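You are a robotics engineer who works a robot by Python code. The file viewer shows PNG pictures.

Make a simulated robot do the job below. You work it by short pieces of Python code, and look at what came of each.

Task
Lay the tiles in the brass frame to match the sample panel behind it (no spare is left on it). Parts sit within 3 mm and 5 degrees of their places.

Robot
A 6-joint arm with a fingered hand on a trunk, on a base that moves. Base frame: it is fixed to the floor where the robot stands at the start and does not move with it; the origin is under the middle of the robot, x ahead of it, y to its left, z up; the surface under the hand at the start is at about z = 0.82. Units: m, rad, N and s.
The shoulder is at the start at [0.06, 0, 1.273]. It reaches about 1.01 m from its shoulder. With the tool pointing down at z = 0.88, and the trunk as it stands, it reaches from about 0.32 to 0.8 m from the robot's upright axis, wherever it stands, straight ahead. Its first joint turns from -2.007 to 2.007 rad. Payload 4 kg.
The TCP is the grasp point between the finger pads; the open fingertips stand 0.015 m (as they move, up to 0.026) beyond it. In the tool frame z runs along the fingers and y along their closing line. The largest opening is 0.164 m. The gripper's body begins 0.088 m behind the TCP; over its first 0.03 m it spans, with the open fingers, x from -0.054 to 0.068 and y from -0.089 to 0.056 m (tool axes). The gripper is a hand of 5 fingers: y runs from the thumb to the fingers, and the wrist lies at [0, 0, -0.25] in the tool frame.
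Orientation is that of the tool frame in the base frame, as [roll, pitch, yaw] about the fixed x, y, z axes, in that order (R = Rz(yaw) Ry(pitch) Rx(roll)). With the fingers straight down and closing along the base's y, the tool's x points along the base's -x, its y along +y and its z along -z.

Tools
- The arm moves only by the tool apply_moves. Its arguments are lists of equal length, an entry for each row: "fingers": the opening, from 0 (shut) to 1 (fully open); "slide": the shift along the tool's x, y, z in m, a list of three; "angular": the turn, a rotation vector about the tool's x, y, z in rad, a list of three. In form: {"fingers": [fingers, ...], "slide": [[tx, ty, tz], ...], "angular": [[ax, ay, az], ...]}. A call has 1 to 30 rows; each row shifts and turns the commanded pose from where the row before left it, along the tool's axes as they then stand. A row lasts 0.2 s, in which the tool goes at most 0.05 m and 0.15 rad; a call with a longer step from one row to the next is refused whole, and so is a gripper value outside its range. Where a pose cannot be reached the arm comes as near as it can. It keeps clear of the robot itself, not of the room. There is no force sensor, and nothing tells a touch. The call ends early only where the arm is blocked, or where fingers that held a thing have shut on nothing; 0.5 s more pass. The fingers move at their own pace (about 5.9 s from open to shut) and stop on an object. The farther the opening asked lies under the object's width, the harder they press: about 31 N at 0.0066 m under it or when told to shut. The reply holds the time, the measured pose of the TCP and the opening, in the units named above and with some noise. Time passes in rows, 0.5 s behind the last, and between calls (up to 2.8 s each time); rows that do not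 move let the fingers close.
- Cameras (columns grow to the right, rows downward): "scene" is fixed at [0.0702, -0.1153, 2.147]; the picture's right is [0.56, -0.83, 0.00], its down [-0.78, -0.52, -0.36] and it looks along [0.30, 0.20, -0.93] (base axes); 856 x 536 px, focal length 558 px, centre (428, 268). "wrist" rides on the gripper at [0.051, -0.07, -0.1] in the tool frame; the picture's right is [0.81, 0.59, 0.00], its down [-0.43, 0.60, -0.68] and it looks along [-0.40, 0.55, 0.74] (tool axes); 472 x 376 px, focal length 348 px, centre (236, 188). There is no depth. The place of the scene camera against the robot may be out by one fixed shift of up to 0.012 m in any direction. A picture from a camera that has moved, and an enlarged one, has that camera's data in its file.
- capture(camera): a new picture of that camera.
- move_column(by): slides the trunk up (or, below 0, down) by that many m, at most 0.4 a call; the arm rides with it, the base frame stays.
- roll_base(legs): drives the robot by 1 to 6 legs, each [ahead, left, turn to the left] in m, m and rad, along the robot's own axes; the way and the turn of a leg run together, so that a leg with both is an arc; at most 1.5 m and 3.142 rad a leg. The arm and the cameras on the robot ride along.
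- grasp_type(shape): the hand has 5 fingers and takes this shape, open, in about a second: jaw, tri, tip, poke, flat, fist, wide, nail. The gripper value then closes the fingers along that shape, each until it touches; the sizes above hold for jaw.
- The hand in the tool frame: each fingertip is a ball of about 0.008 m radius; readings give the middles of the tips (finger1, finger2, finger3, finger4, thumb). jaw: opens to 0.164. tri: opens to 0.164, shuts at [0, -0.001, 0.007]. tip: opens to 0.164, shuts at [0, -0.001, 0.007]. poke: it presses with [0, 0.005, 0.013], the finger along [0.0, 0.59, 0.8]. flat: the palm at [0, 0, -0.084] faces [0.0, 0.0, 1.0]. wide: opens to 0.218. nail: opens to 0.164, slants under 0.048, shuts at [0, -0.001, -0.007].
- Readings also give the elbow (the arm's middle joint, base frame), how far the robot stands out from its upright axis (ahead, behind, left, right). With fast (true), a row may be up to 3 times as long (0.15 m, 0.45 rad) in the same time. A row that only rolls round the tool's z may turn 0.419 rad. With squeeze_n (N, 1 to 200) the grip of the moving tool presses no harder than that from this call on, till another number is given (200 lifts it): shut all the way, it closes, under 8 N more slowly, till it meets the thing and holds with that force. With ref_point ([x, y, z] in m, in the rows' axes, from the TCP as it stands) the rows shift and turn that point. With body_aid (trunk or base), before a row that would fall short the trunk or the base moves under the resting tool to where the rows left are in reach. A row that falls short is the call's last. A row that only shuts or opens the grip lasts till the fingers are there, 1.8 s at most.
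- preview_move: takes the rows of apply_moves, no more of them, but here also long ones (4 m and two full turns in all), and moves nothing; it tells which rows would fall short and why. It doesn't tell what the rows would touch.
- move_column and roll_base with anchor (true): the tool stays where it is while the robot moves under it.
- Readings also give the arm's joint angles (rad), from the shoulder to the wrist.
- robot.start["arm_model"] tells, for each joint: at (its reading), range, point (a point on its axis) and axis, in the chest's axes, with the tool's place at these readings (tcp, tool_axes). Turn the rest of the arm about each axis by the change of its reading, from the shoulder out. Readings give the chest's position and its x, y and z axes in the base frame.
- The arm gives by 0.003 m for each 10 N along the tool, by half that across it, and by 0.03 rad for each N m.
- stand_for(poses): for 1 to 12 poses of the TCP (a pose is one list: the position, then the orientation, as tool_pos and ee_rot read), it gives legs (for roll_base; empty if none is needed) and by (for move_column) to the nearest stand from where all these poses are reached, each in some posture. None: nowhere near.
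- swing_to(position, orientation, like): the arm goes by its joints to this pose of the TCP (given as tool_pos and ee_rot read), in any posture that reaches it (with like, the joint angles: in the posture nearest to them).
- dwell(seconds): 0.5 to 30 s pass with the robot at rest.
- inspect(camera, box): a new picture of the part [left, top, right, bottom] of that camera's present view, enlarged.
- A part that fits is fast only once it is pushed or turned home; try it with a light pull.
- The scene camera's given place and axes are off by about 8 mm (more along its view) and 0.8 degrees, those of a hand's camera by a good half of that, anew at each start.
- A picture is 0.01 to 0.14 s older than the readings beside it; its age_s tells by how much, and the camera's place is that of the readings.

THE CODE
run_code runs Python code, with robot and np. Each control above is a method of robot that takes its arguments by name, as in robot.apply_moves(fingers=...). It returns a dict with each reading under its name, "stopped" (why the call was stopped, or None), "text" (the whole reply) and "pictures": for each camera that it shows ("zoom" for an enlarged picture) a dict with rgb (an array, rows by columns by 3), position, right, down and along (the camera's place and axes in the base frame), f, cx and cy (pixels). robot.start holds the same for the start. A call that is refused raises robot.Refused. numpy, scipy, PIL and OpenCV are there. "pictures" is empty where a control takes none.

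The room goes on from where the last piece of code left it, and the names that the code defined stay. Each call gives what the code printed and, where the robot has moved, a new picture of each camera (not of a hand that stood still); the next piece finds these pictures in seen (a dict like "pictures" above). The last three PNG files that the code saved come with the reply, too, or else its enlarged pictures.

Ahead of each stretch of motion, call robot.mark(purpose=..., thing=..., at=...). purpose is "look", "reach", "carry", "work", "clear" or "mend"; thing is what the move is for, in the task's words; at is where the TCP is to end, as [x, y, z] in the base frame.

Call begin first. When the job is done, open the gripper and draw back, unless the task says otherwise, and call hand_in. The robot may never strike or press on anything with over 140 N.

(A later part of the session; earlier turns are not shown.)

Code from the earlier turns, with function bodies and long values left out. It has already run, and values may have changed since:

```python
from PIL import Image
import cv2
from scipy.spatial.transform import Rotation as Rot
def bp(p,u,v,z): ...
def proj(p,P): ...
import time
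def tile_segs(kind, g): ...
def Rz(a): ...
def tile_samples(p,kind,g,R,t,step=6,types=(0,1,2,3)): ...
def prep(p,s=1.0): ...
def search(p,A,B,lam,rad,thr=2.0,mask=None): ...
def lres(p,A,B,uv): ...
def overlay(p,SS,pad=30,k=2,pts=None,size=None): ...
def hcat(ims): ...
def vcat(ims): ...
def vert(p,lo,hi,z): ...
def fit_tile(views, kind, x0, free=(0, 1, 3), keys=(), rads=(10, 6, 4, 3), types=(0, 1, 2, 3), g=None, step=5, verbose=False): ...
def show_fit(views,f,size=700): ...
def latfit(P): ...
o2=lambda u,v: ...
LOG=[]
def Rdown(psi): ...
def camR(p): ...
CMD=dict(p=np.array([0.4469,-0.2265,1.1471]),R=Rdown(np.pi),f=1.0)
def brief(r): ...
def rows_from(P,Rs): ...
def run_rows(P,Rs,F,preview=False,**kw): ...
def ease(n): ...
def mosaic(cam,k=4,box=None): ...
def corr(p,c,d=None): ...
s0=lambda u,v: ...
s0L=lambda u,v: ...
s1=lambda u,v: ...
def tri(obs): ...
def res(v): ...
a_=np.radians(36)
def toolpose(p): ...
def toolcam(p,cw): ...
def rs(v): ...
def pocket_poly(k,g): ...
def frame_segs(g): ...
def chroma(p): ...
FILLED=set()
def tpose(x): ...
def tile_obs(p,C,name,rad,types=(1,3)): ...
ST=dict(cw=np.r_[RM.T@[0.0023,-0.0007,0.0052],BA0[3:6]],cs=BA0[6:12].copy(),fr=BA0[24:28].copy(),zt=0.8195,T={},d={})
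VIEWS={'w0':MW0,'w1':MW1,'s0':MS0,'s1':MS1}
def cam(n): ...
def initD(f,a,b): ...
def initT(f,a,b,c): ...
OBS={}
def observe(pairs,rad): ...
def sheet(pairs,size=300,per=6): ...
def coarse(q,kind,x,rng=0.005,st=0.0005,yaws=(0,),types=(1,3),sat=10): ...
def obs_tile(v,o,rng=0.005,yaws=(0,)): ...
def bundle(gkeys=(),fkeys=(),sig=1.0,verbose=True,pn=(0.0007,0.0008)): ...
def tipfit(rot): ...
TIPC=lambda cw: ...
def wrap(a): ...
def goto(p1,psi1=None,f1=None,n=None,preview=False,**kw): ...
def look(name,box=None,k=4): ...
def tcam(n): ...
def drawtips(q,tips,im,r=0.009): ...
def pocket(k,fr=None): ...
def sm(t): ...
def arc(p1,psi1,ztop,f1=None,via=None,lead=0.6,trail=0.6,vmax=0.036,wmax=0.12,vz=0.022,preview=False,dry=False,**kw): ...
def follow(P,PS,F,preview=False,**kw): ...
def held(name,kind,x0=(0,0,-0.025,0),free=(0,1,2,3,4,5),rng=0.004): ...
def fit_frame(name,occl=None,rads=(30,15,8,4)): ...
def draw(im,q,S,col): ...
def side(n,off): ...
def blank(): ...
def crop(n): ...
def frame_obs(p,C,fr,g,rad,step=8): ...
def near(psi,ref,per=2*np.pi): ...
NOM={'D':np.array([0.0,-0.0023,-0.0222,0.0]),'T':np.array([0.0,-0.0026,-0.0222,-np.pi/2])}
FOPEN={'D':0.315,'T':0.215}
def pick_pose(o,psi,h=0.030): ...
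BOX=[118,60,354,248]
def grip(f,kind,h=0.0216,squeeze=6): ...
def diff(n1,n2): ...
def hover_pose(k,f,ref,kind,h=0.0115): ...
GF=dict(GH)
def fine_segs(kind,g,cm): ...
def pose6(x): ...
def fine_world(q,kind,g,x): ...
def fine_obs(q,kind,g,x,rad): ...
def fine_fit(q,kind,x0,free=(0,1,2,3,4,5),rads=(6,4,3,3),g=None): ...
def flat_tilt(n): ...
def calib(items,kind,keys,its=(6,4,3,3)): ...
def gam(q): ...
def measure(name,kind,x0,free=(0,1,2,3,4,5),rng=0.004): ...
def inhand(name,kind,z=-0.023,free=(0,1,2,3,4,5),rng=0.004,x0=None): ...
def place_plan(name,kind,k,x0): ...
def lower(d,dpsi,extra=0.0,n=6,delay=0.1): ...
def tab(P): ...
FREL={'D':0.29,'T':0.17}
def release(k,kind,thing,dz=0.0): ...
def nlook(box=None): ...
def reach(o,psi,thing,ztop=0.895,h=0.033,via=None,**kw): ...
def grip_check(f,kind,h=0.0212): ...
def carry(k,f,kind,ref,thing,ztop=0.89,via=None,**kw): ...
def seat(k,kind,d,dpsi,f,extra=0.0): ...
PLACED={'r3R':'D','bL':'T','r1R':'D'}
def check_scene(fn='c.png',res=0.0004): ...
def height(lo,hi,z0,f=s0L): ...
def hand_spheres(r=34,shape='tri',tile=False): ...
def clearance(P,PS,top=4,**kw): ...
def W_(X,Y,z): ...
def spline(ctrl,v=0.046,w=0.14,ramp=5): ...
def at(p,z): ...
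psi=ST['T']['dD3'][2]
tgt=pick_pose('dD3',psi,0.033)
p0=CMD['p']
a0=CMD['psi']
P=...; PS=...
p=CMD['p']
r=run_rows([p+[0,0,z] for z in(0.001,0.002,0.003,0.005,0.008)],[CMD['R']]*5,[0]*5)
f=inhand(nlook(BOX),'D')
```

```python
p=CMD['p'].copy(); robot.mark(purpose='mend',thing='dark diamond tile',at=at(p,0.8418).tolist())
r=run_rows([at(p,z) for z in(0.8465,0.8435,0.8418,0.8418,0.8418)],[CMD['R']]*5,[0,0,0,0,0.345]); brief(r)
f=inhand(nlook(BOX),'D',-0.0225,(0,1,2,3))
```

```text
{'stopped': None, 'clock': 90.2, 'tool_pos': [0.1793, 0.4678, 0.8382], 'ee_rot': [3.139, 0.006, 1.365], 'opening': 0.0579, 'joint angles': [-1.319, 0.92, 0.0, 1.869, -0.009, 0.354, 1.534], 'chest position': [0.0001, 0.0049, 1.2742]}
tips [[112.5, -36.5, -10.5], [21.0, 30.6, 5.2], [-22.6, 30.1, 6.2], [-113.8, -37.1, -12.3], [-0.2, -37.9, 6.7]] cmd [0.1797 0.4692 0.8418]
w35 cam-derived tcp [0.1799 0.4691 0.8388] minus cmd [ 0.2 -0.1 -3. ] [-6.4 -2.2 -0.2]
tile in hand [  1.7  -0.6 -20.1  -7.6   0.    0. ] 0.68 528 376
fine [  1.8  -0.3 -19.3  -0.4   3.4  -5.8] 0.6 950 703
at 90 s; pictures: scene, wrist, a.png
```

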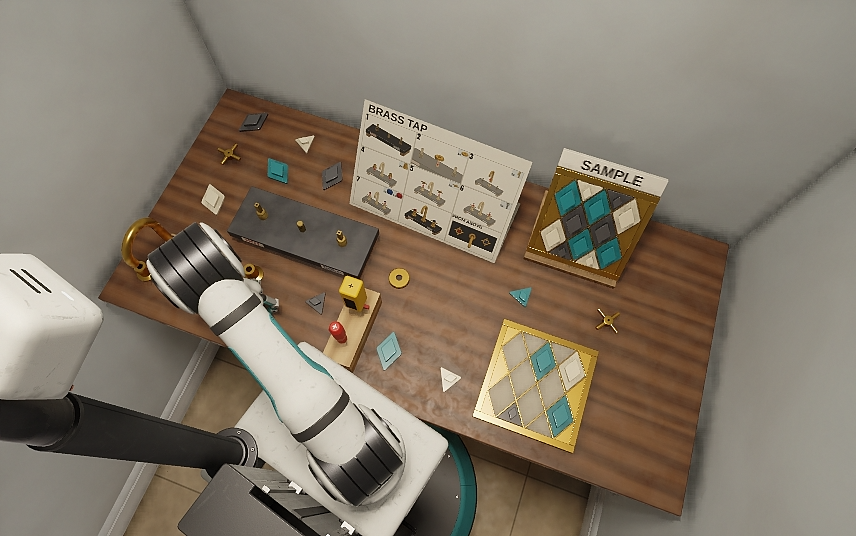

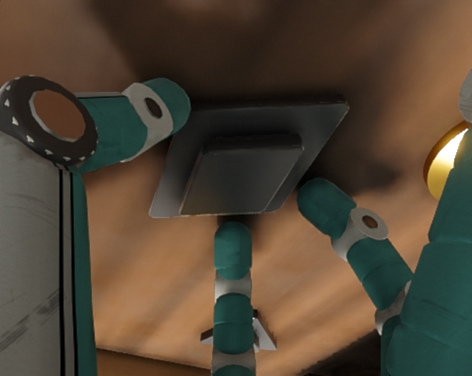

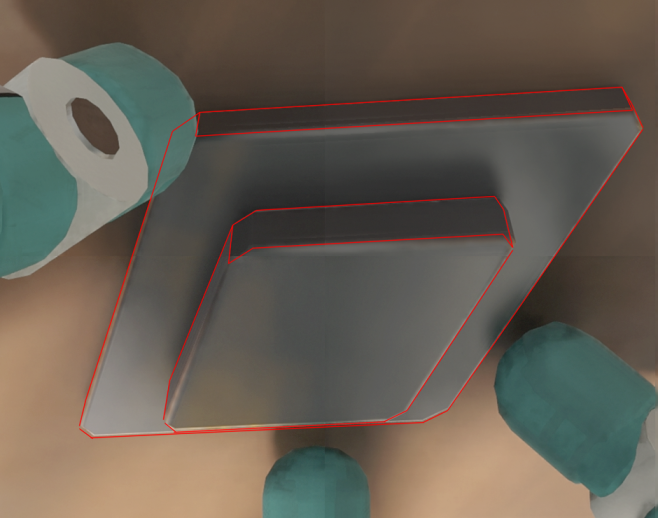

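```python
FOPEN['D']=0.33
def settle(f,kind,h=0.022,n=4,nom=None):
    nom=NOM[kind] if nom is None else nom
    x=f['x']; dpsi=wrap(x[3]-nom[3]); dpsi=dpsi if abs(dpsi)>0.01 else 0
    d=Rz(CMD['psi'])@(x[:3]-np.r_[nom[:2],-h]); p=CMD['p']; t=np.arange(1,n+1)/n; s=sm(t/0.6)
    if np.linalg.norm(d[:2])<0.0008: d[:2]=0
    follow(np.stack([p[0]+d[0]*s,p[1]+d[1]*s,p[2]+d[2]*sm(t)],1),CMD['psi']+dpsi*s,[CMD['f']]*n)
    x0=nom.copy(); x0[2]=-h; return inhand(nlook(BOX),kind,free=(0,1,2,3),x0=x0)
def close(kind,nom=None,squeeze=6):
    r=run_rows([CMD['p']]*3,[CMD['R']]*3,[0]*3,squeeze_n=squeeze); brief(r)
    return r,inhand(nlook(BOX),kind,x0=nom)
def grip_check(f,kind='D',n=4):
    f=settle(f,kind,n=n)
    if not -0.0229<f['x'][2]<-0.0210: f=settle(f,kind,n=2)
    assert -0.0231<f['x'][2]<-0.0208,'height'
    r,f=close(kind); x=f['x']
    assert 0.037<r['opening']<0.0455 and x[2]>-0.0238 and np.hypot(*x[4:])<0.04,'grip doubtful'
    return f
f=grip_check(f,n=2)
```

```text
{'stopped': None, 'clock': 91.0, 'tool_pos': [0.1792, 0.4691, 0.8429], 'ee_rot': [3.139, 0.004, 1.365], 'opening': 0.0579, 'joint angles': [-1.321, 0.913, 0.0, 1.869, -0.009, 0.361, 1.536], 'chest position': [-0.0, 0.0048, 1.2742]}
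tips [[112.8, -36.4, -11.1], [21.0, 30.6, 5.2], [-22.6, 30.1, 6.2], [-112.5, -37.2, -11.1], [0.6, -36.4, 6.8]] cmd [0.1792 0.4701 0.8445]
w36 cam-derived tcp [0.1778 0.4715 0.8428] minus cmd [-1.3  1.4 -1.7] [-6.1 -3.4 -0.3]
tile in hand [  0.4  -1.4 -23.3  -8.1   0.    0. ] 0.81 511 364
fine [  0.4  -1.3 -22.8  -3.2   4.6  -5.3] 0.6 917 704
{'stopped': None, 'clock': 92.9, 'tool_pos': [0.1793, 0.4691, 0.8428], 'ee_rot': [3.138, 0.005, 1.364], 'opening': 0.0424, 'joint angles': [-1.321, 0.913, 0.0, 1.868, -0.009, 0.363, 1.536], 'chest position': [-0.0, 0.0049, 1.2742]}
tips [[100.3, -33.0, -0.8], [18.2, 25.0, 5.8], [-17.0, 24.6, 6.6], [-98.2, -31.8, 0.4], [0.3, -28.3, 7.3]] cmd [0.1792 0.4701 0.8445]
w37 cam-derived tcp [0.1779 0.4715 0.8428] minus cmd [-1.3  1.3 -1.7] [-7.6 -3.  -0.7]
tile in hand [  0.5  -2.1 -23.6  -9.3  -2.7  -2.6] 0.85 464 332
fine [  0.6  -1.7 -23.   -0.9  14.3 -15.5] 0.8 844 571
at 93 s; pictures: scene, wrist, a.png
```

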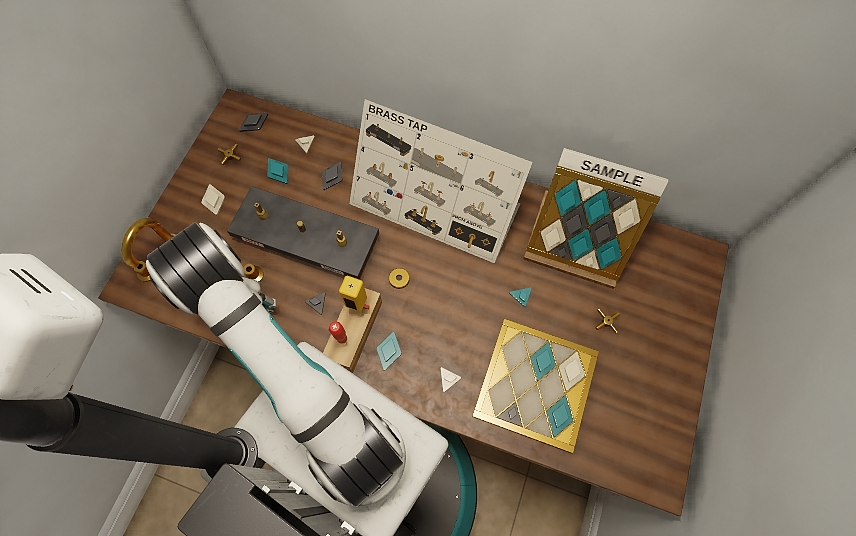

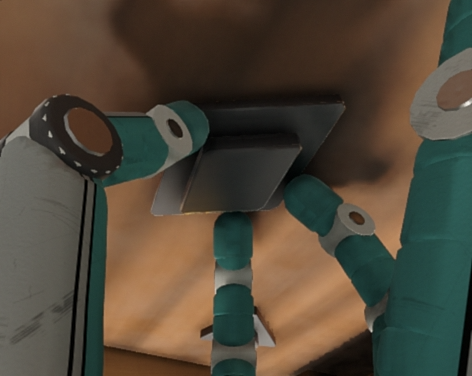

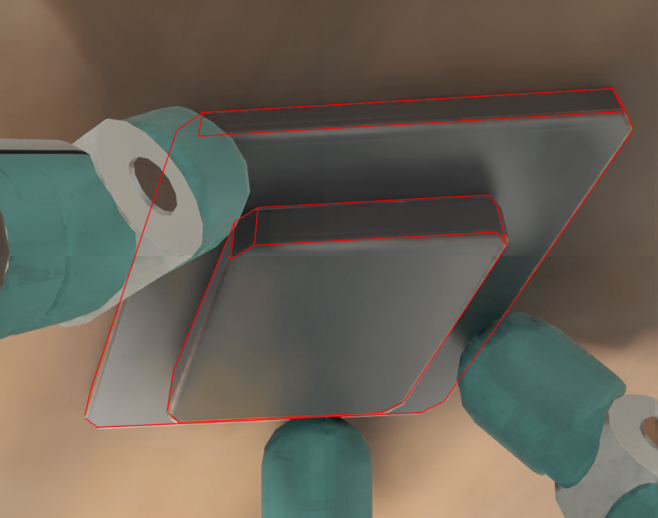

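```python
tgt,psi=hover_pose('r2R',f,3.38,'D',0.016); p0=CMD['p']; a0=CMD['psi']
P,PS=spline([(at(p0,0.95),a0),(at(p0,1.07),a0),(W_(0.36,0.3,1.115),1.65),(W_(0.41,0.03,1.115),2.3),(W_(0.38,-0.26,1.06),3.1),(at(tgt,0.95),psi),(tgt,psi)],v=0.047)
cl=clearance(P,PS,r=29,tile=True); print(len(P),cl); assert cl[0][0]>15
robot.mark(purpose='carry',thing='dark diamond tile',at=(tgt-[0,0,0.016]).tolist())
r=follow(P,PS,[0]*len(P)); assert r['stopped'] is None
d,dpsi,f=place_plan(nlook(),'D','r2R',f['x'])
```

```text
29 [(24, 'fl1', 'f2', 0.0), (39, 'block', 'f1', 0.0), (52, 'yellow', 'tile', 13.1), (67, 'crossR', 'f4', 28.0)]
{'stopped': None, 'clock': 99.7, 'tool_pos': [0.4282, -0.2347, 0.8709], 'ee_rot': [-3.139, 0.001, -2.904], 'opening': 0.0425, 'joint angles': [0.571, 0.782, 0.0, 2.054, 0.0, 0.302, -2.379], 'chest position': [0.0011, -0.0006, 1.2726]}
tips [[98.9, -32.2, 0.4], [18.2, 25.0, 5.8], [-17.0, 24.6, 6.6], [-90.3, -29.5, 4.8], [0.3, -28.3, 7.3]] cmd [ 0.428  -0.2342  0.8697]
w38 cam-derived tcp [ 0.4272 -0.234   0.8725] minus cmd [-0.8  0.2  2.8] [-0.2 -1.2 -4.8]
tile in hand [  0.4  -3.  -24.6  -6.6  -2.9   8. ] 0.73 464 325
fine [  0.5  -2.6 -23.8   8.    7.4 -12.3] 0.7 849 574
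frame minus map [-0.6  0.3  0.7 -0.5] n 608 611 med 0.5
to seat: d mm [  0.5  -0.5 -16.9] dpsi -0.0046
at 100 s; pictures: scene, wrist, a.png
```

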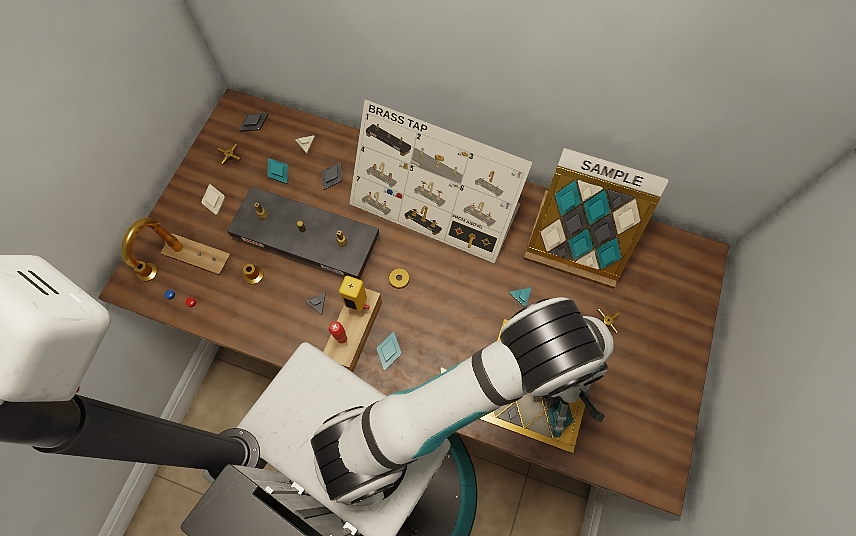

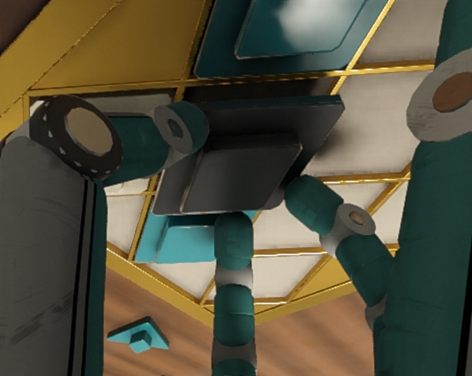

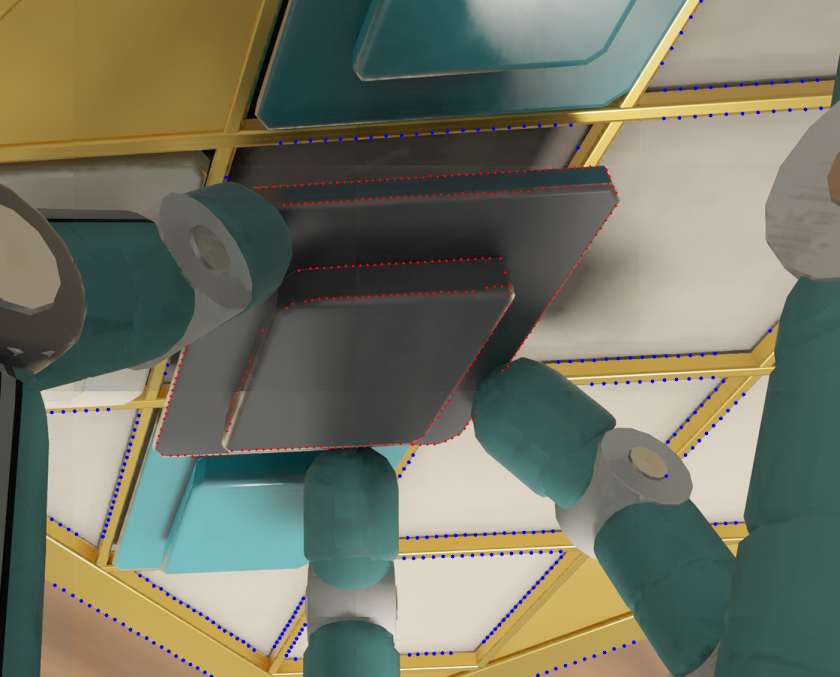

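```python
def seat(k,kind,d,dpsi,f,extra=0.0,keep=False):
    r=lower(d,dpsi,extra); FILLED.add(k)
    d,dpsi,f=place_plan(nlook(),kind,k,f['x'])
    if keep: import shutil; shutil.copy('a.png','b.png')
    assert np.linalg.norm(d[:2])<0.002 and abs(d[2])<0.0022 and abs(dpsi)<0.04 and (kind=='T' or np.hypot(*f['x'][4:])<0.045),'not seated?'
    PLACED[k]=kind; return d,dpsi,f
d,dpsi,f=seat('r2R','D',d,dpsi,f,-0.0003)
```

```text
{'stopped': None, 'clock': 101.2, 'tool_pos': [0.429, -0.2357, 0.8545], 'ee_rot': [-3.139, 0.001, -2.904], 'opening': 0.0426, 'joint angles': [0.571, 0.829, 0.0, 2.033, 0.002, 0.276, -2.382], 'chest position': [0.0012, -0.0005, 1.2726]}
tips [[98.9, -32.2, 0.4], [18.2, 25.0, 5.8], [-17.0, 24.6, 6.6], [-90.3, -29.5, 4.8], [0.2, -27.8, 5.7]] cmd [ 0.4285 -0.2347  0.8531]
w39 cam-derived tcp [ 0.428  -0.2348  0.854 ] minus cmd [-0.6 -0.   0.8] [-1.3 -2.3  0.2]
tile in hand [ -0.2  -3.  -23.6 -28.  -17.9  26.6] 1.08 491 315
fine [  0.4  -2.1 -22.3  -5.1  11.2  12. ] 0.55 820 575
frame minus map [-0.6  0.1 -1.2 -0.5] n 528 535 med 0.63
to seat: d mm [-0.5  0.6 -1.7] dpsi 0.0082
at 101 s; pictures: scene, wrist, a.png
```

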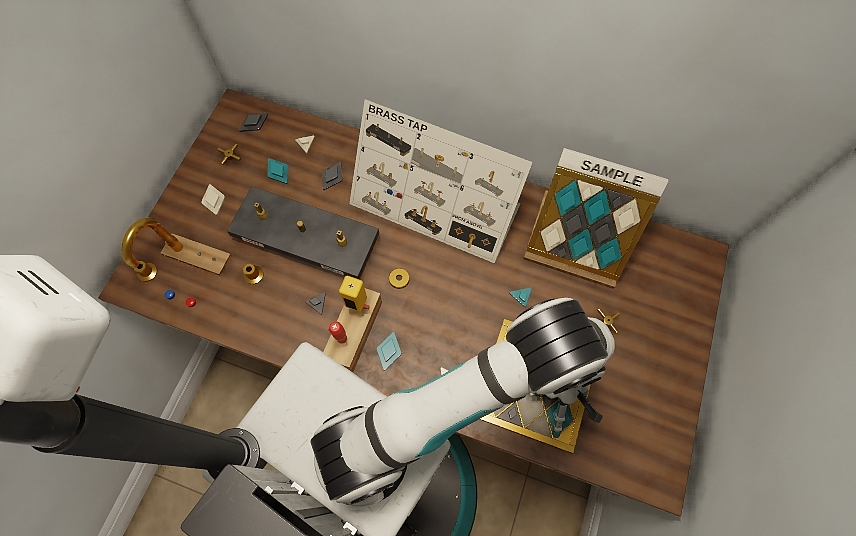

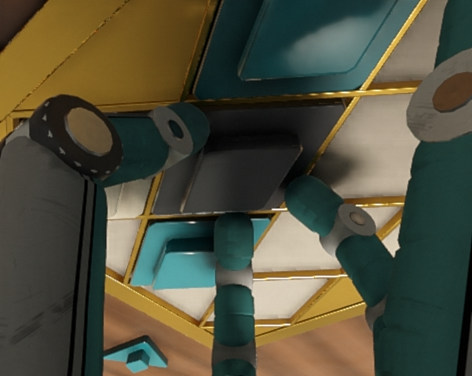

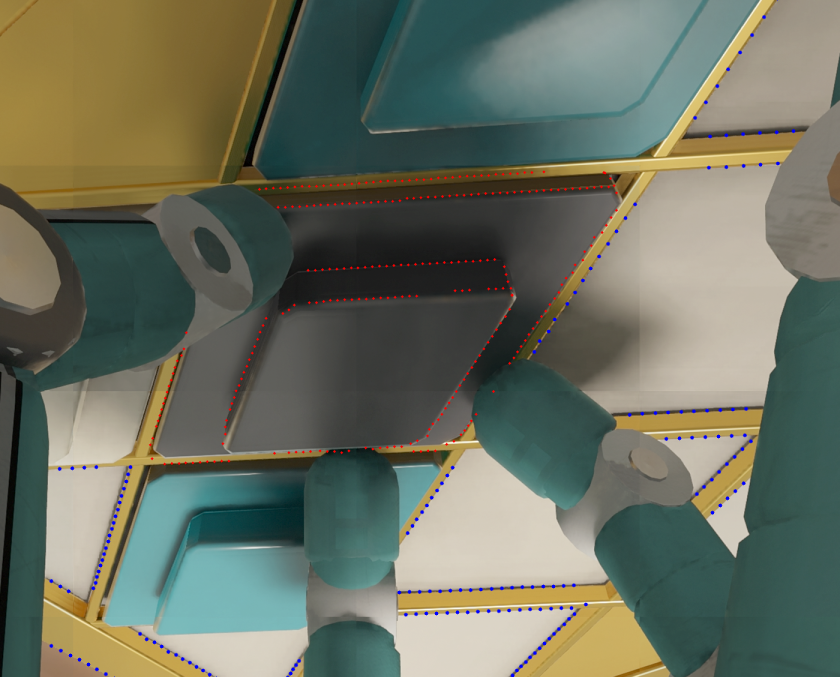

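```python
FREL['D']=0.285
psi=ST['T']['tD4'][2]+np.pi; tgt0=pick_pose('tD4',psi,0.040); tgt=tgt0+W_(0,-0.008,0)
P,PS=arc(tgt,psi,0.89,dry=True,lead=0.7,trail=0.2,vmax=0.04); print(len(P),clearance(P,PS,r=32),follow(P,PS,[0.3]*len(P),preview=True))
release('r2R','D','dark diamond tile')
robot.mark(purpose='reach',thing='teal diamond tile',at=(tgt0-[0,0,0.018]).tolist())
r=follow(P,PS,[CMD['f']]*4+[0.305]*(len(P)-4)); assert r['stopped'] is None
n=nlook(); f=inhand(n,'D',free=(0,1,2,3),x0=np.array([0.002,-0.009,-0.040,0]),rng=0.006)
Image.fromarray(cv2.resize(gam(VIEWS[n])['rgb'],None,fx=0.6,fy=0.6,interpolation=cv2.INTER_AREA)).save('a.png')
```

```text
19 [(14, 'stand', 'f3', 18.0), (23, 'lever', 'f3', 18.0), (27, 'yellow', 'f3', 18.0), (34, 'red', 'palm', 18.0)] every row is in reach
fingertips at the last pose, as now bent (base frame): [[0.212, 0.064, 0.857], [0.267, 0.146, 0.851], [0.3, 0.158, 0.85], [0.389, 0.135, 0.852], [0.303, 0.103, 0.851]]
{'stopped': None, 'clock': 101.9, 'tool_pos': [0.429, -0.2354, 0.8536], 'ee_rot': [-3.139, 0.001, -2.904], 'opening': 0.0466, 'joint angles': [0.569, 0.831, 0.0, 2.032, 0.002, 0.276, -2.381], 'chest position': [0.0011, -0.0006, 1.2726]}
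tips [[108.4, -35.2, -7.5], [18.2, 25.0, 5.8], [-16.3, 23.7, 6.2], [-108.3, -35.4, -7.4], [-0.3, -31.2, 6.6]] cmd [ 0.4285 -0.2347  0.8531]
{'stopped': None, 'clock': 106.8, 'tool_pos': [0.2939, 0.1297, 0.8577], 'ee_rot': [-3.137, -0.003, -2.773], 'opening': 0.0517, 'joint angles': [-0.51, 0.71, 0.0, 2.512, 0.059, -0.08, -1.489], 'chest position': [0.0008, 0.0022, 1.2733]}
tips [[111.5, -37.4, -10.0], [19.1, 27.3, 6.0], [-19.5, 27.0, 5.2], [-111.9, -36.5, -10.8], [0.1, -33.1, 5.2]] cmd [0.2927 0.1302 0.8581]
w40 cam-derived tcp [0.292  0.1314 0.86  ] minus cmd [-0.7  1.2  1.9] [-3.8 -1.1 -1. ]
tile in hand [  1.4  -8.5 -39.5   2.2   0.    0. ] 0.51 496 348
fine [  1.4  -8.6 -39.4   2.   -3.9   0.4] 0.44 950 739
at 107 s; pictures: scene, wrist, a.png
```

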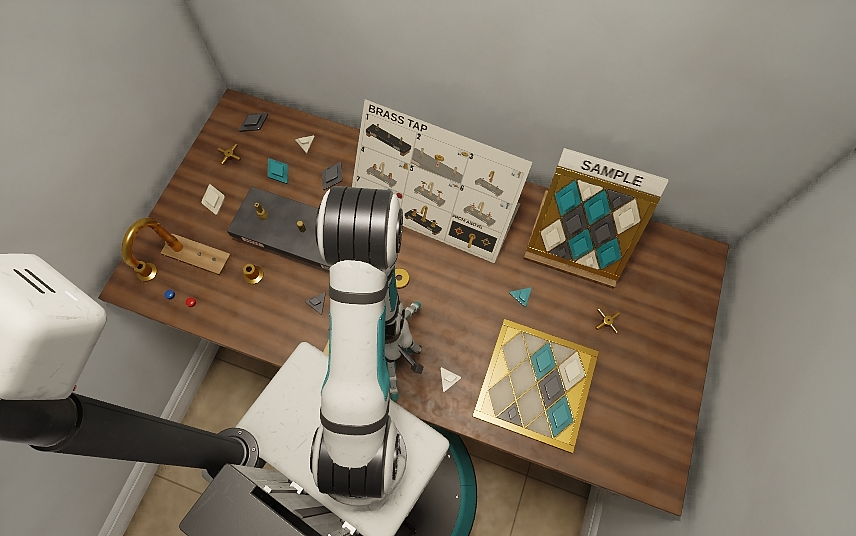

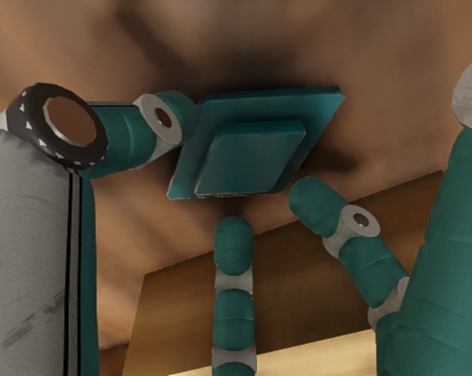

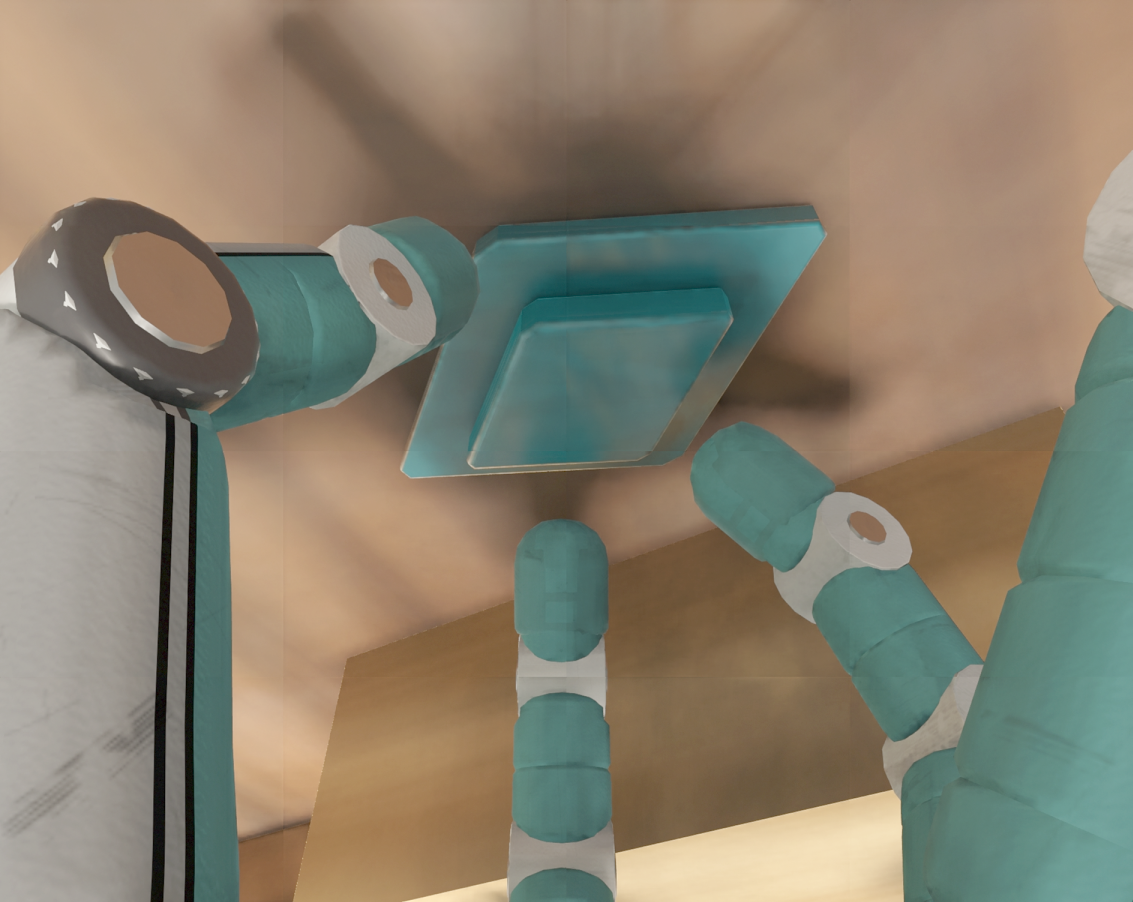

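```python
q=f['q']; A_,B_=[bp(q,u/0.6,v/0.6,f['x'][2])[:2] for u,v in((348,657),(1061,408))]
e=(B_-A_)/np.linalg.norm(B_-A_); nn=np.array([e[1],-e[0]]); print(A_,B_,nn,'wall from tcp',A_@nn,'from tile',(A_-f['x'][:2])@nn)
er=np.array([-np.sin(a_),-np.cos(a_)]); ext=0.0645*er@nn+0.0095*abs(np.array([er[1],-er[0]])@nn)
gap=(A_-(f['x'][:2]-[0.001,-0.0015]))@nn-ext; print('finger extent',ext,'gap at grasp',gap); assert gap>0.002
NOM['D'][1]=-0.0015
f=grip_check(f,n=5)
```

```text
[-0.11488692 -0.05588165] [ 0.07304257 -0.08094734] [-0.13220738 -0.99122208] wall from tcp 0.07058001969170079 from tile 0.062232852778846805
finger extent 0.06125465924949043 gap at grasp 0.0023328192646631246
{'stopped': None, 'clock': 108.1, 'tool_pos': [0.2907, 0.1347, 0.8394], 'ee_rot': [-3.139, -0.001, -2.774], 'opening': 0.0512, 'joint angles': [-0.532, 0.777, 0.0, 2.48, 0.023, -0.117, -1.428], 'chest position': [0.001, 0.0021, 1.2733]}
tips [[111.5, -37.4, -10.0], [18.4, 25.8, 6.1], [-18.0, 26.0, 6.3], [-111.9, -36.5, -10.8], [0.1, -33.1, 5.2]] cmd [0.2897 0.1366 0.8407]
w41 cam-derived tcp [0.2906 0.1383 0.8421] minus cmd [0.9 1.7 1.4] [-2.6  0.4 -3.5]
tile in hand [  1.5  -2.  -21.9   3.8   0.    0. ] 0.49 516 391
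fine [  1.5  -2.1 -21.8   2.7  -2.3   1.3] 0.5 957 742
{'stopped': None, 'clock': 110.0, 'tool_pos': [0.2917, 0.1369, 0.8411], 'ee_rot': [-3.135, -0.002, -2.774], 'opening': 0.043, 'joint angles': [-0.534, 0.775, 0.0, 2.48, 0.04, -0.113, -1.445], 'chest position': [0.0008, 0.0023, 1.2733]}
tips [[97.9, -31.1, 0.7], [17.0, 24.8, 6.3], [-17.3, 23.3, 6.0], [-95.1, -31.1, 2.3], [-0.2, -28.2, 6.1]] cmd [0.2897 0.1366 0.8407]
w42 cam-derived tcp [0.2908 0.1387 0.8429] minus cmd [1.1 2.1 2.3] [-6.1 -1.3 -1.3]
tile in hand [  1.2  -1.2 -23.  -13.8 -17.7  13.4] 0.86 509 369
fine [  1.3  -0.9 -22.4  -3.8  -5.6  -1.5] 0.43 973 758
at 110 s; pictures: scene, wrist, a.png
```

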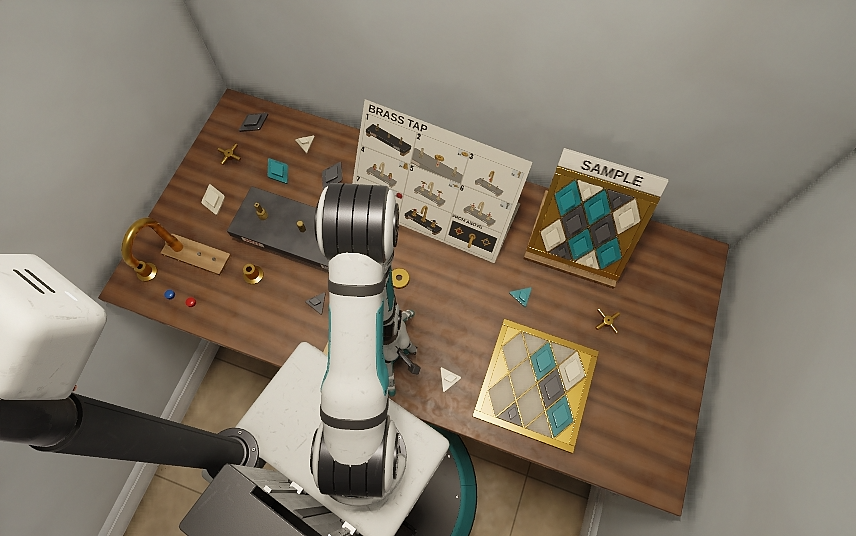

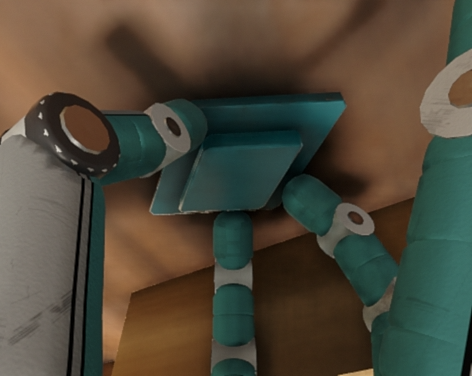

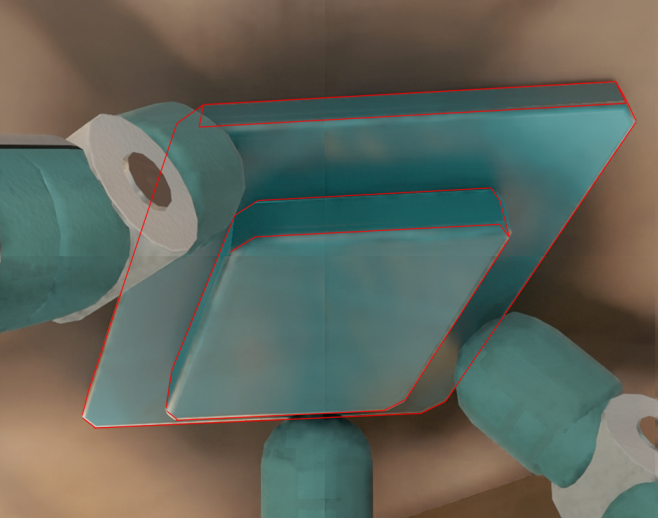

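```python
d,dpsi,f=carry('r3M',f,'D',3.38,'teal diamond tile',ztop=0.892,via=(0.345,-0.035),lead=0.35,trail=0.8)
```

```text
{'stopped': None, 'clock': 113.2, 'tool_pos': [0.3361, 0.0003, 0.8905], 'ee_rot': [-3.138, 0.006, -2.821], 'opening': 0.043, 'joint angles': [-0.002, 0.586, 0.0, 2.539, -0.054, 0.007, -1.838], 'chest position': [0.0014, 0.0015, 1.2725]}
tips [[97.4, -31.6, 1.8], [16.8, 25.5, 6.8], [-17.3, 23.3, 6.0], [-88.9, -28.8, 5.0], [-0.2, -28.2, 6.1]] cmd [ 0.3667 -0.2124  0.8661]
w43 cam-derived tcp [0.3359 0.0035 0.8944] minus cmd [-30.8 215.9  28.2] [-0.8 -7.4 79.7]
tile in hand [  1.1  -0.9 -22.6   3.8  10.7 -15.7] 0.83 476 323
fine [  1.1  -1.4 -23.3   1.9 -10.3  -7.4] 0.87 957 583
numpy/_core/fromnumeric.py:3860: RuntimeWarning: Mean of empty slice.
  return _methods._mean(a, axis=axis, dtype=dtype,
numpy/_core/_methods.py:144: RuntimeWarning: invalid value encountered in scalar divide
  ret = ret.dtype.type(ret / rcount)
frame minus map [0. 0. 0. 0.] n 0 0 med nan
to seat: d mm [  30.8 -216.1  -39.9] dpsi -0.0854
at 113 s; pictures: scene, wrist, a.png
```

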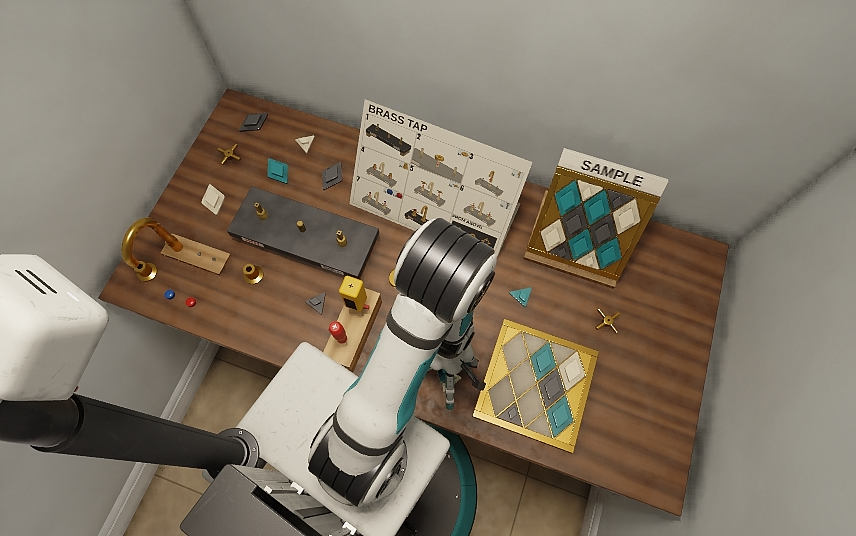

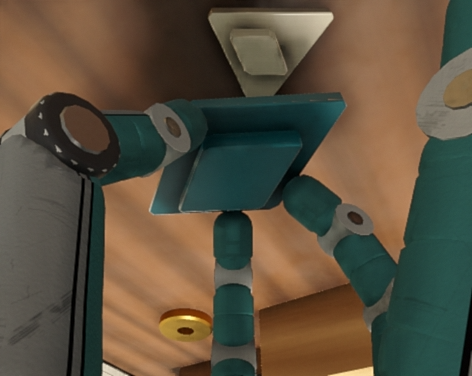

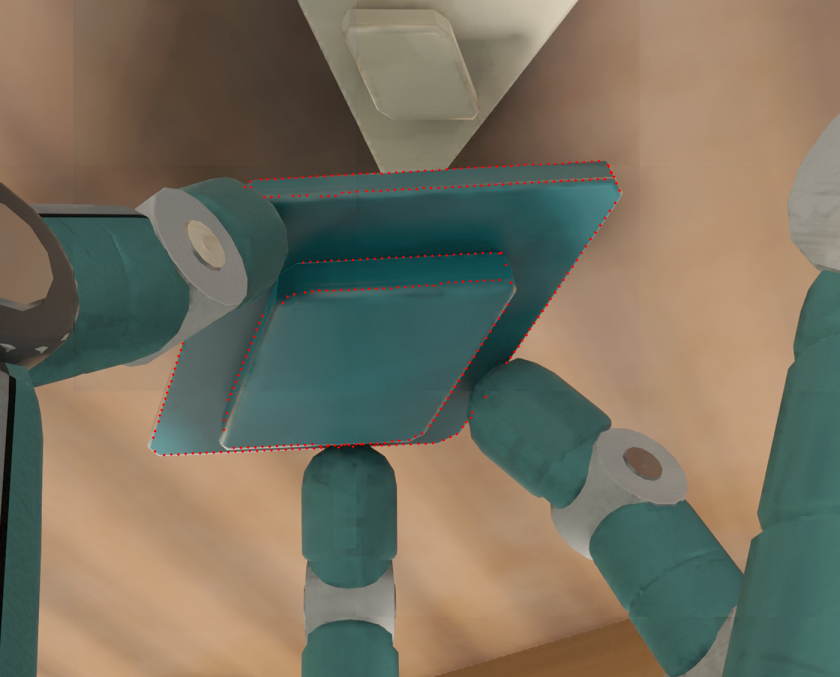

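```python
OBS.pop(('w43','F'),None); print(LOG[-1][1]['text']); print(list(LOG[-1][1].keys())); print(LOG[-2][0])
```

```text
clock: 113.2
tool_pos: [0.3361, 0.0003, 0.8905]
ee_rot: [-3.138, 0.006, -2.821]
opening: 0.043
shape: tri
fingertips: [[0.0974, -0.0316, 0.0018], [0.0168, 0.0255, 0.0068], [-0.0173, 0.0233, 0.006], [-0.0889, -0.0288, 0.005], [-0.0002, -0.0282, 0.0061]]
joint angles: [-0.002, 0.586, 0.0, 2.539, -0.054, 0.007, -1.838]
elbow: [0.2888, -0.0014, 1.5439]
out of reach, approached as far as the arm can: row 9 (row 9: joint 3 at its end (1 is at the shoulder); short by 0.012 m and 0.017 rad)
joints allow a turn about the tool's z of: [6.283, -1.745]
trunk travel left (down, up): [-0.801, 0.189]
robot x, y, heading: [-0.0033, 0.0011, 0.0]
stands out: [0.44, 0.308, 0.308, 0.308]
chest position: [0.0014, 0.0015, 1.2725]
chest axes: [[1.0, 0.0, -0.0011], [0.0, 1.0, -0.0008], [0.0011, 0.0008, 1.0]]
['stopped', 'text', 'clock', 'tool_pos', 'ee_rot', 'opening', 'shape', 'fingertips', 'joint angles', 'elbow', 'out of reach, approached as far as the arm can', "joints allow a turn about the tool's z of", 'trunk travel left (down, up)', 'robot x, y, heading', 'stands out', 'chest position', 'chest axes']
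{'p': array([0.28970206, 0.13664927, 0.84066319]), 'R': array([[-0.9328325 , -0.36031032,  0.        ],
       [-0.36031032,  0.9328325 ,  0.        ],
       [ 0.        ,  0.        , -1.        ]]), 'f': 0.0, 'psi': 3.5101931851964396}
at 113 s; pictures: none, as the robot has not moved
```

```python
import ast
def pv_tips(sl,an=(0,0,0)):
    t=robot.preview_move(fingers=[CMD['f']],slide=[list(map(float,sl))],angular=[list(map(float,an))])['text']
    l=[x for x in t.split('\n') if x.startswith('fingertips at')][0]; return np.array(ast.literal_eval(l.split(': ')[1]))
def sync():
    rg=np.random.default_rng(0); S=rg.uniform(-0.6,0.6,(8,3)); Y=[];A=[]
    for i,s in enumerate(S):
        Y.append(pv_tips(s).mean(0)); A.append(np.r_[s,1])
    M=np.linalg.lstsq(np.array(A),np.array(Y),rcond=None)[0]; u,s_,vt=np.linalg.svd(M[:3].T); R=u@vt
    p=(np.array(Y)-S@R.T).mean(0)-R@np.mean(LOG[-1][1]['fingertips'],0); psi=near(np.arctan2(R[1,0],R[0,0]),CMD['psi'])
    print('sync',p.round(4),round(psi,4),'tilt',(Rot.from_matrix(R@Rdown(psi).T).as_rotvec()*1e3).round(1),s_.round(4)); return p,R,psi
t=time.time(); p_,R_,psi_=sync(); print(time.time()-t); blank()
```

```text
sync [0.3362 0.0018 0.8892] 3.4602 tilt [  3. -11.  -0.] [1.0003 0.9998 0.9996]
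4.2055463790893555
at 113 s; pictures: scene, wrist, a.png
```

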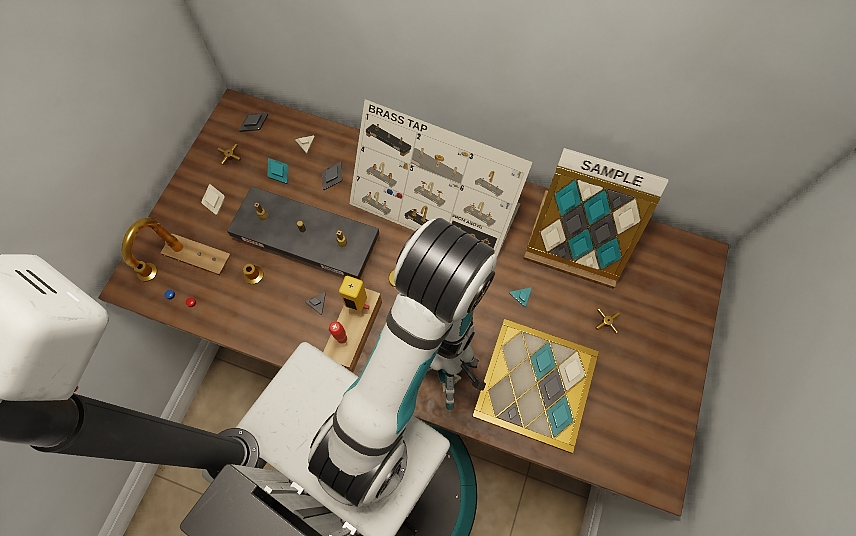

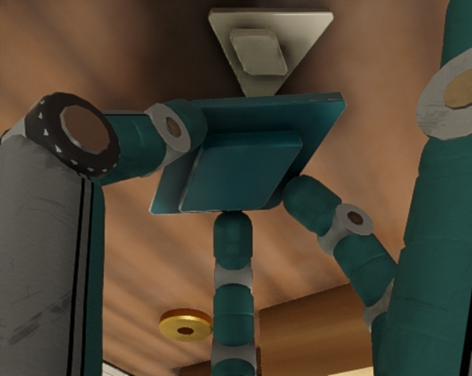

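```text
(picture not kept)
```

```python
CMD.update(p=p_,R=R_,psi=psi_)
def joints(P,PS,base=None,cz=None):
    rd=LOG[-1][1]; b=np.r_[rd['chest position'][:2],rd['robot x, y, heading'][2]] if base is None else base; cz=rd['chest position'][2] if cz is None else cz
    w=(np.array(P)+[0,0,0.25]-[b[0],b[1],cz])@Rz(b[2])-[0.059,0,0]; h=np.hypot(w[:,0],w[:,1]); D=np.linalg.norm(w,axis=1); L1,L2=0.355,0.406
    bend=np.arccos(np.clip((D*D-L1*L1-L2*L2)/(2*L1*L2),-1,1)); q4=bend+0.206
    q2=np.arctan2(h,w[:,2])-np.arctan2(L2*np.sin(bend),L1+L2*np.cos(bend))-0.109; q1=-np.arctan2(w[:,1],w[:,0])
    return np.stack([q1,q2,q4,np.pi-q2-q4,np.pi/2-q1-(np.array(PS)-b[2]),D],1)
print(joints([CMD['p']],[CMD['psi']]).round(3))
def follow(P,PS,F,preview=False,**kw):
    n=len(P); Rs=[Rdown(a) for a in PS]; J=joints(P,PS)
    j=np.unique(np.linspace(0,n-1,min(n,30)).round().astype(int))
    pv=run_rows(P[j],[Rs[i] for i in j],[F[i] for i in j],preview=True)['text']
    if preview: return pv.split('fingertips at')[0],J.min(0).round(2),J.max(0).round(2)
    assert pv.startswith('every row is in reach'),pv
    assert n<=30 and J[min(3,n-1):,2].max()<2.52 and abs(J[:,4]).max()<2.9,(n,J.min(0),J.max(0))
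    r=run_rows(P,Rs,F,**kw); CMD['psi']=float(PS[-1]); brief(r)
    if r['stopped'] or 'out of reach' in r['text']:
        print(r['text']); p,R,psi=sync(); CMD.update(p=p,R=R,psi=psi); raise RuntimeError('ended early')
    return r
tgt,psi=hover_pose('r3M',f,3.38,'D',0.014)
P,PS=spline([((0.37,-0.04,0.892),3.44),((0.375,-0.15,0.894),psi),(at(tgt,0.892),psi),(at(tgt,0.882),psi),(tgt,psi)],v=0.026); print(len(P))
r=follow(P,PS,[0]*len(P))
d,dpsi,f=place_plan(nlook(),'D','r3M',f['x'])
```

```text
[[-0.001  0.597  2.529  0.015 -1.888  0.306]]
15
{'stopped': None, 'clock': 116.8, 'tool_pos': [0.3653, -0.213, 0.8683], 'ee_rot': [-3.141, 0.005, -2.9], 'opening': 0.043, 'joint angles': [0.611, 0.726, 0.0, 2.243, 0.012, 0.166, -2.435], 'chest position': [-0.0006, -0.0004, 1.2731]}
tips [[97.4, -31.6, 1.8], [16.8, 25.5, 6.8], [-17.3, 23.3, 6.0], [-88.9, -28.8, 5.0], [-0.2, -28.2, 6.1]] cmd [ 0.3666 -0.213   0.868 ]
w44 cam-derived tcp [ 0.3656 -0.2112  0.8689] minus cmd [-1.   1.8  0.9] [ 0.7 -4.6  1.5]
tile in hand [  1.2  -1.1 -23.1 -15.4  -7.8  11.7] 0.86 483 326
fine [  1.3  -0.7 -22.3  -6.1   3.1  -1.1] 0.56 896 678
frame minus map [-0.2  0.7 -0.3 -0.4] n 597 613 med 0.41
to seat: d mm [  0.9  -0.  -15.7] dpsi 0.0062
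at 117 s; pictures: scene, wrist, a.png
```

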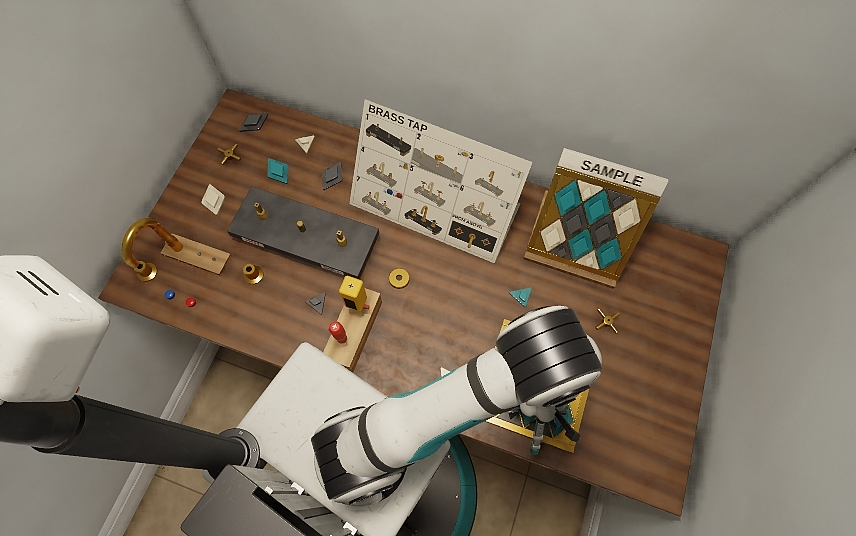

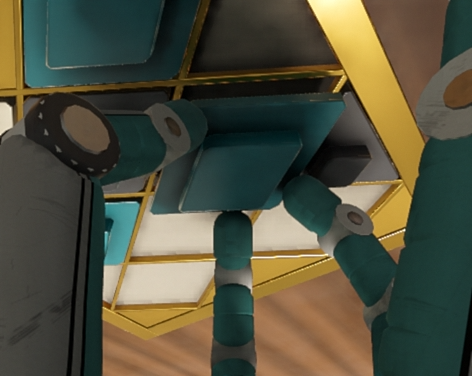

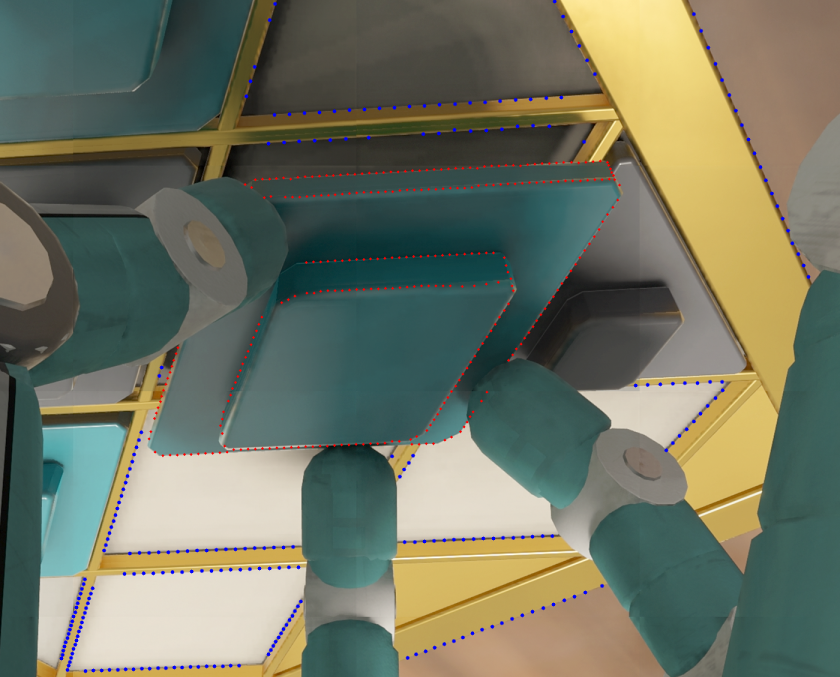

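```python
def bigcrop(n,fn='b.png'): Image.fromarray(cv2.resize(gam(VIEWS[n])['rgb'][240:1040,480:1640],None,fx=0.8,fy=0.8,interpolation=cv2.INTER_AREA)).save(fn)
def replan(name,kind,k,x0):
    q=tcam(name); m=q['mask'].astype(np.uint8).copy(); c=proj(q,np.array(VIEWS[name]['read']['fingertips'][4])*[1,-1,-1]); cv2.line(m,tuple(c.astype(int)),(int(c[0])-500,int(c[1])+60),1,215)
    S,vis,body=fine_world(q,kind,GF,x0); nq=8 if kind=='D' else 6
    for s in proj(q,S[:nq][vis[:nq]]): cv2.line(m,tuple(s[0].astype(int)),tuple(s[1].astype(int)),1,30)
    q['mask']=m>0
    f=max([fine_fit(q,kind,x0,rads=r) for r in((5,4,3),(10,6,4,3),(18,12,6,4,3))],key=lambda g:g['sc']); print('fine',(f['x']*1e3).round(1),round(f['med'],2),f['n'])
    fr,C=fit_frame(name,f); R,t=toolpose(VIEWS[name]); c,yw=pocket(k,fr); RH=R@np.diag([1.,-1,-1])
    dpsi=wrap(yw-np.arctan2(R[1,0],R[0,0])-f['x'][3]); dpsi=wrap(2*dpsi)/2 if kind=='D' else dpsi
    d=c-(t+RH@f['x'][:3]); print('to seat: d mm',(d*1e3).round(1),'dpsi',round(dpsi,4)); bigcrop(name); return d,dpsi,f
def seat(k,kind,d,dpsi,f,extra=0.0):
    r=lower(d,dpsi,extra); FILLED.add(k); d,dpsi,f=replan(nlook(),kind,k,f['x'])
    assert np.linalg.norm(d[:2])<0.002 and abs(d[2])<0.0024 and abs(dpsi)<0.04 and (kind=='T' or np.hypot(*f['x'][4:])<0.045),'not seated?'
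    PLACED[k]=kind; return d,dpsi,f
d,dpsi,f=seat('r3M','D',d,dpsi,f,-0.0015)
```

```text
{'stopped': None, 'clock': 118.2, 'tool_pos': [0.3675, -0.2121, 0.8561], 'ee_rot': [3.141, 0.005, -2.898], 'opening': 0.044, 'joint angles': [0.606, 0.768, 0.0, 2.222, 0.017, 0.148, -2.435], 'chest position': [-0.0007, -0.0005, 1.2733]}
tips [[97.4, -31.6, 1.8], [16.9, 23.6, 5.9], [-16.7, 22.6, 5.9], [-88.9, -28.8, 5.0], [0.3, -29.7, 7.8]] cmd [ 0.3675 -0.213   0.8538]
w45 cam-derived tcp [ 0.3664 -0.2101  0.8551] minus cmd [-1.1  2.9  1.3] [ 2.4 -1.3 -4.5]
fine [  1.3  -0.  -22.1   0.6  -7.4  -7.8] 0.59 762
frame minus map [-1.4  0.9 -1.2 -1. ] n 533 566 med 0.51
to seat: d mm [-1.2 -0.2 -3.1] dpsi -0.0014
Traceback (most recent call last):
  File "code60", line 16, in <module>
    d,dpsi,f=seat('r3M','D',d,dpsi,f,-0.0015)
             ~~~~^^^^^^^^^^^^^^^^^^^^^^^^^^^^
  File "code60", line 14, in seat
    assert np.linalg.norm(d[:2])<0.002 and abs(d[2])<0.0024 and abs(dpsi)<0.04 and (kind=='T' or np.hypot(*f['x'][4:])<0.045),'not seated?'
           ^^^^^^^^^^^^^^^^^^^^^^^^^^^^^^^^^^^^^^^^^^^^^^^^^^^^^^^^^^^^^^^^^^^^^^^^^^^^^^^^^^^^^^^^^^^^^^^^^^^^^^^^^^^^^^^^^^
AssertionError: not seated?
at 118 s; pictures: scene, wrist, b.png
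```

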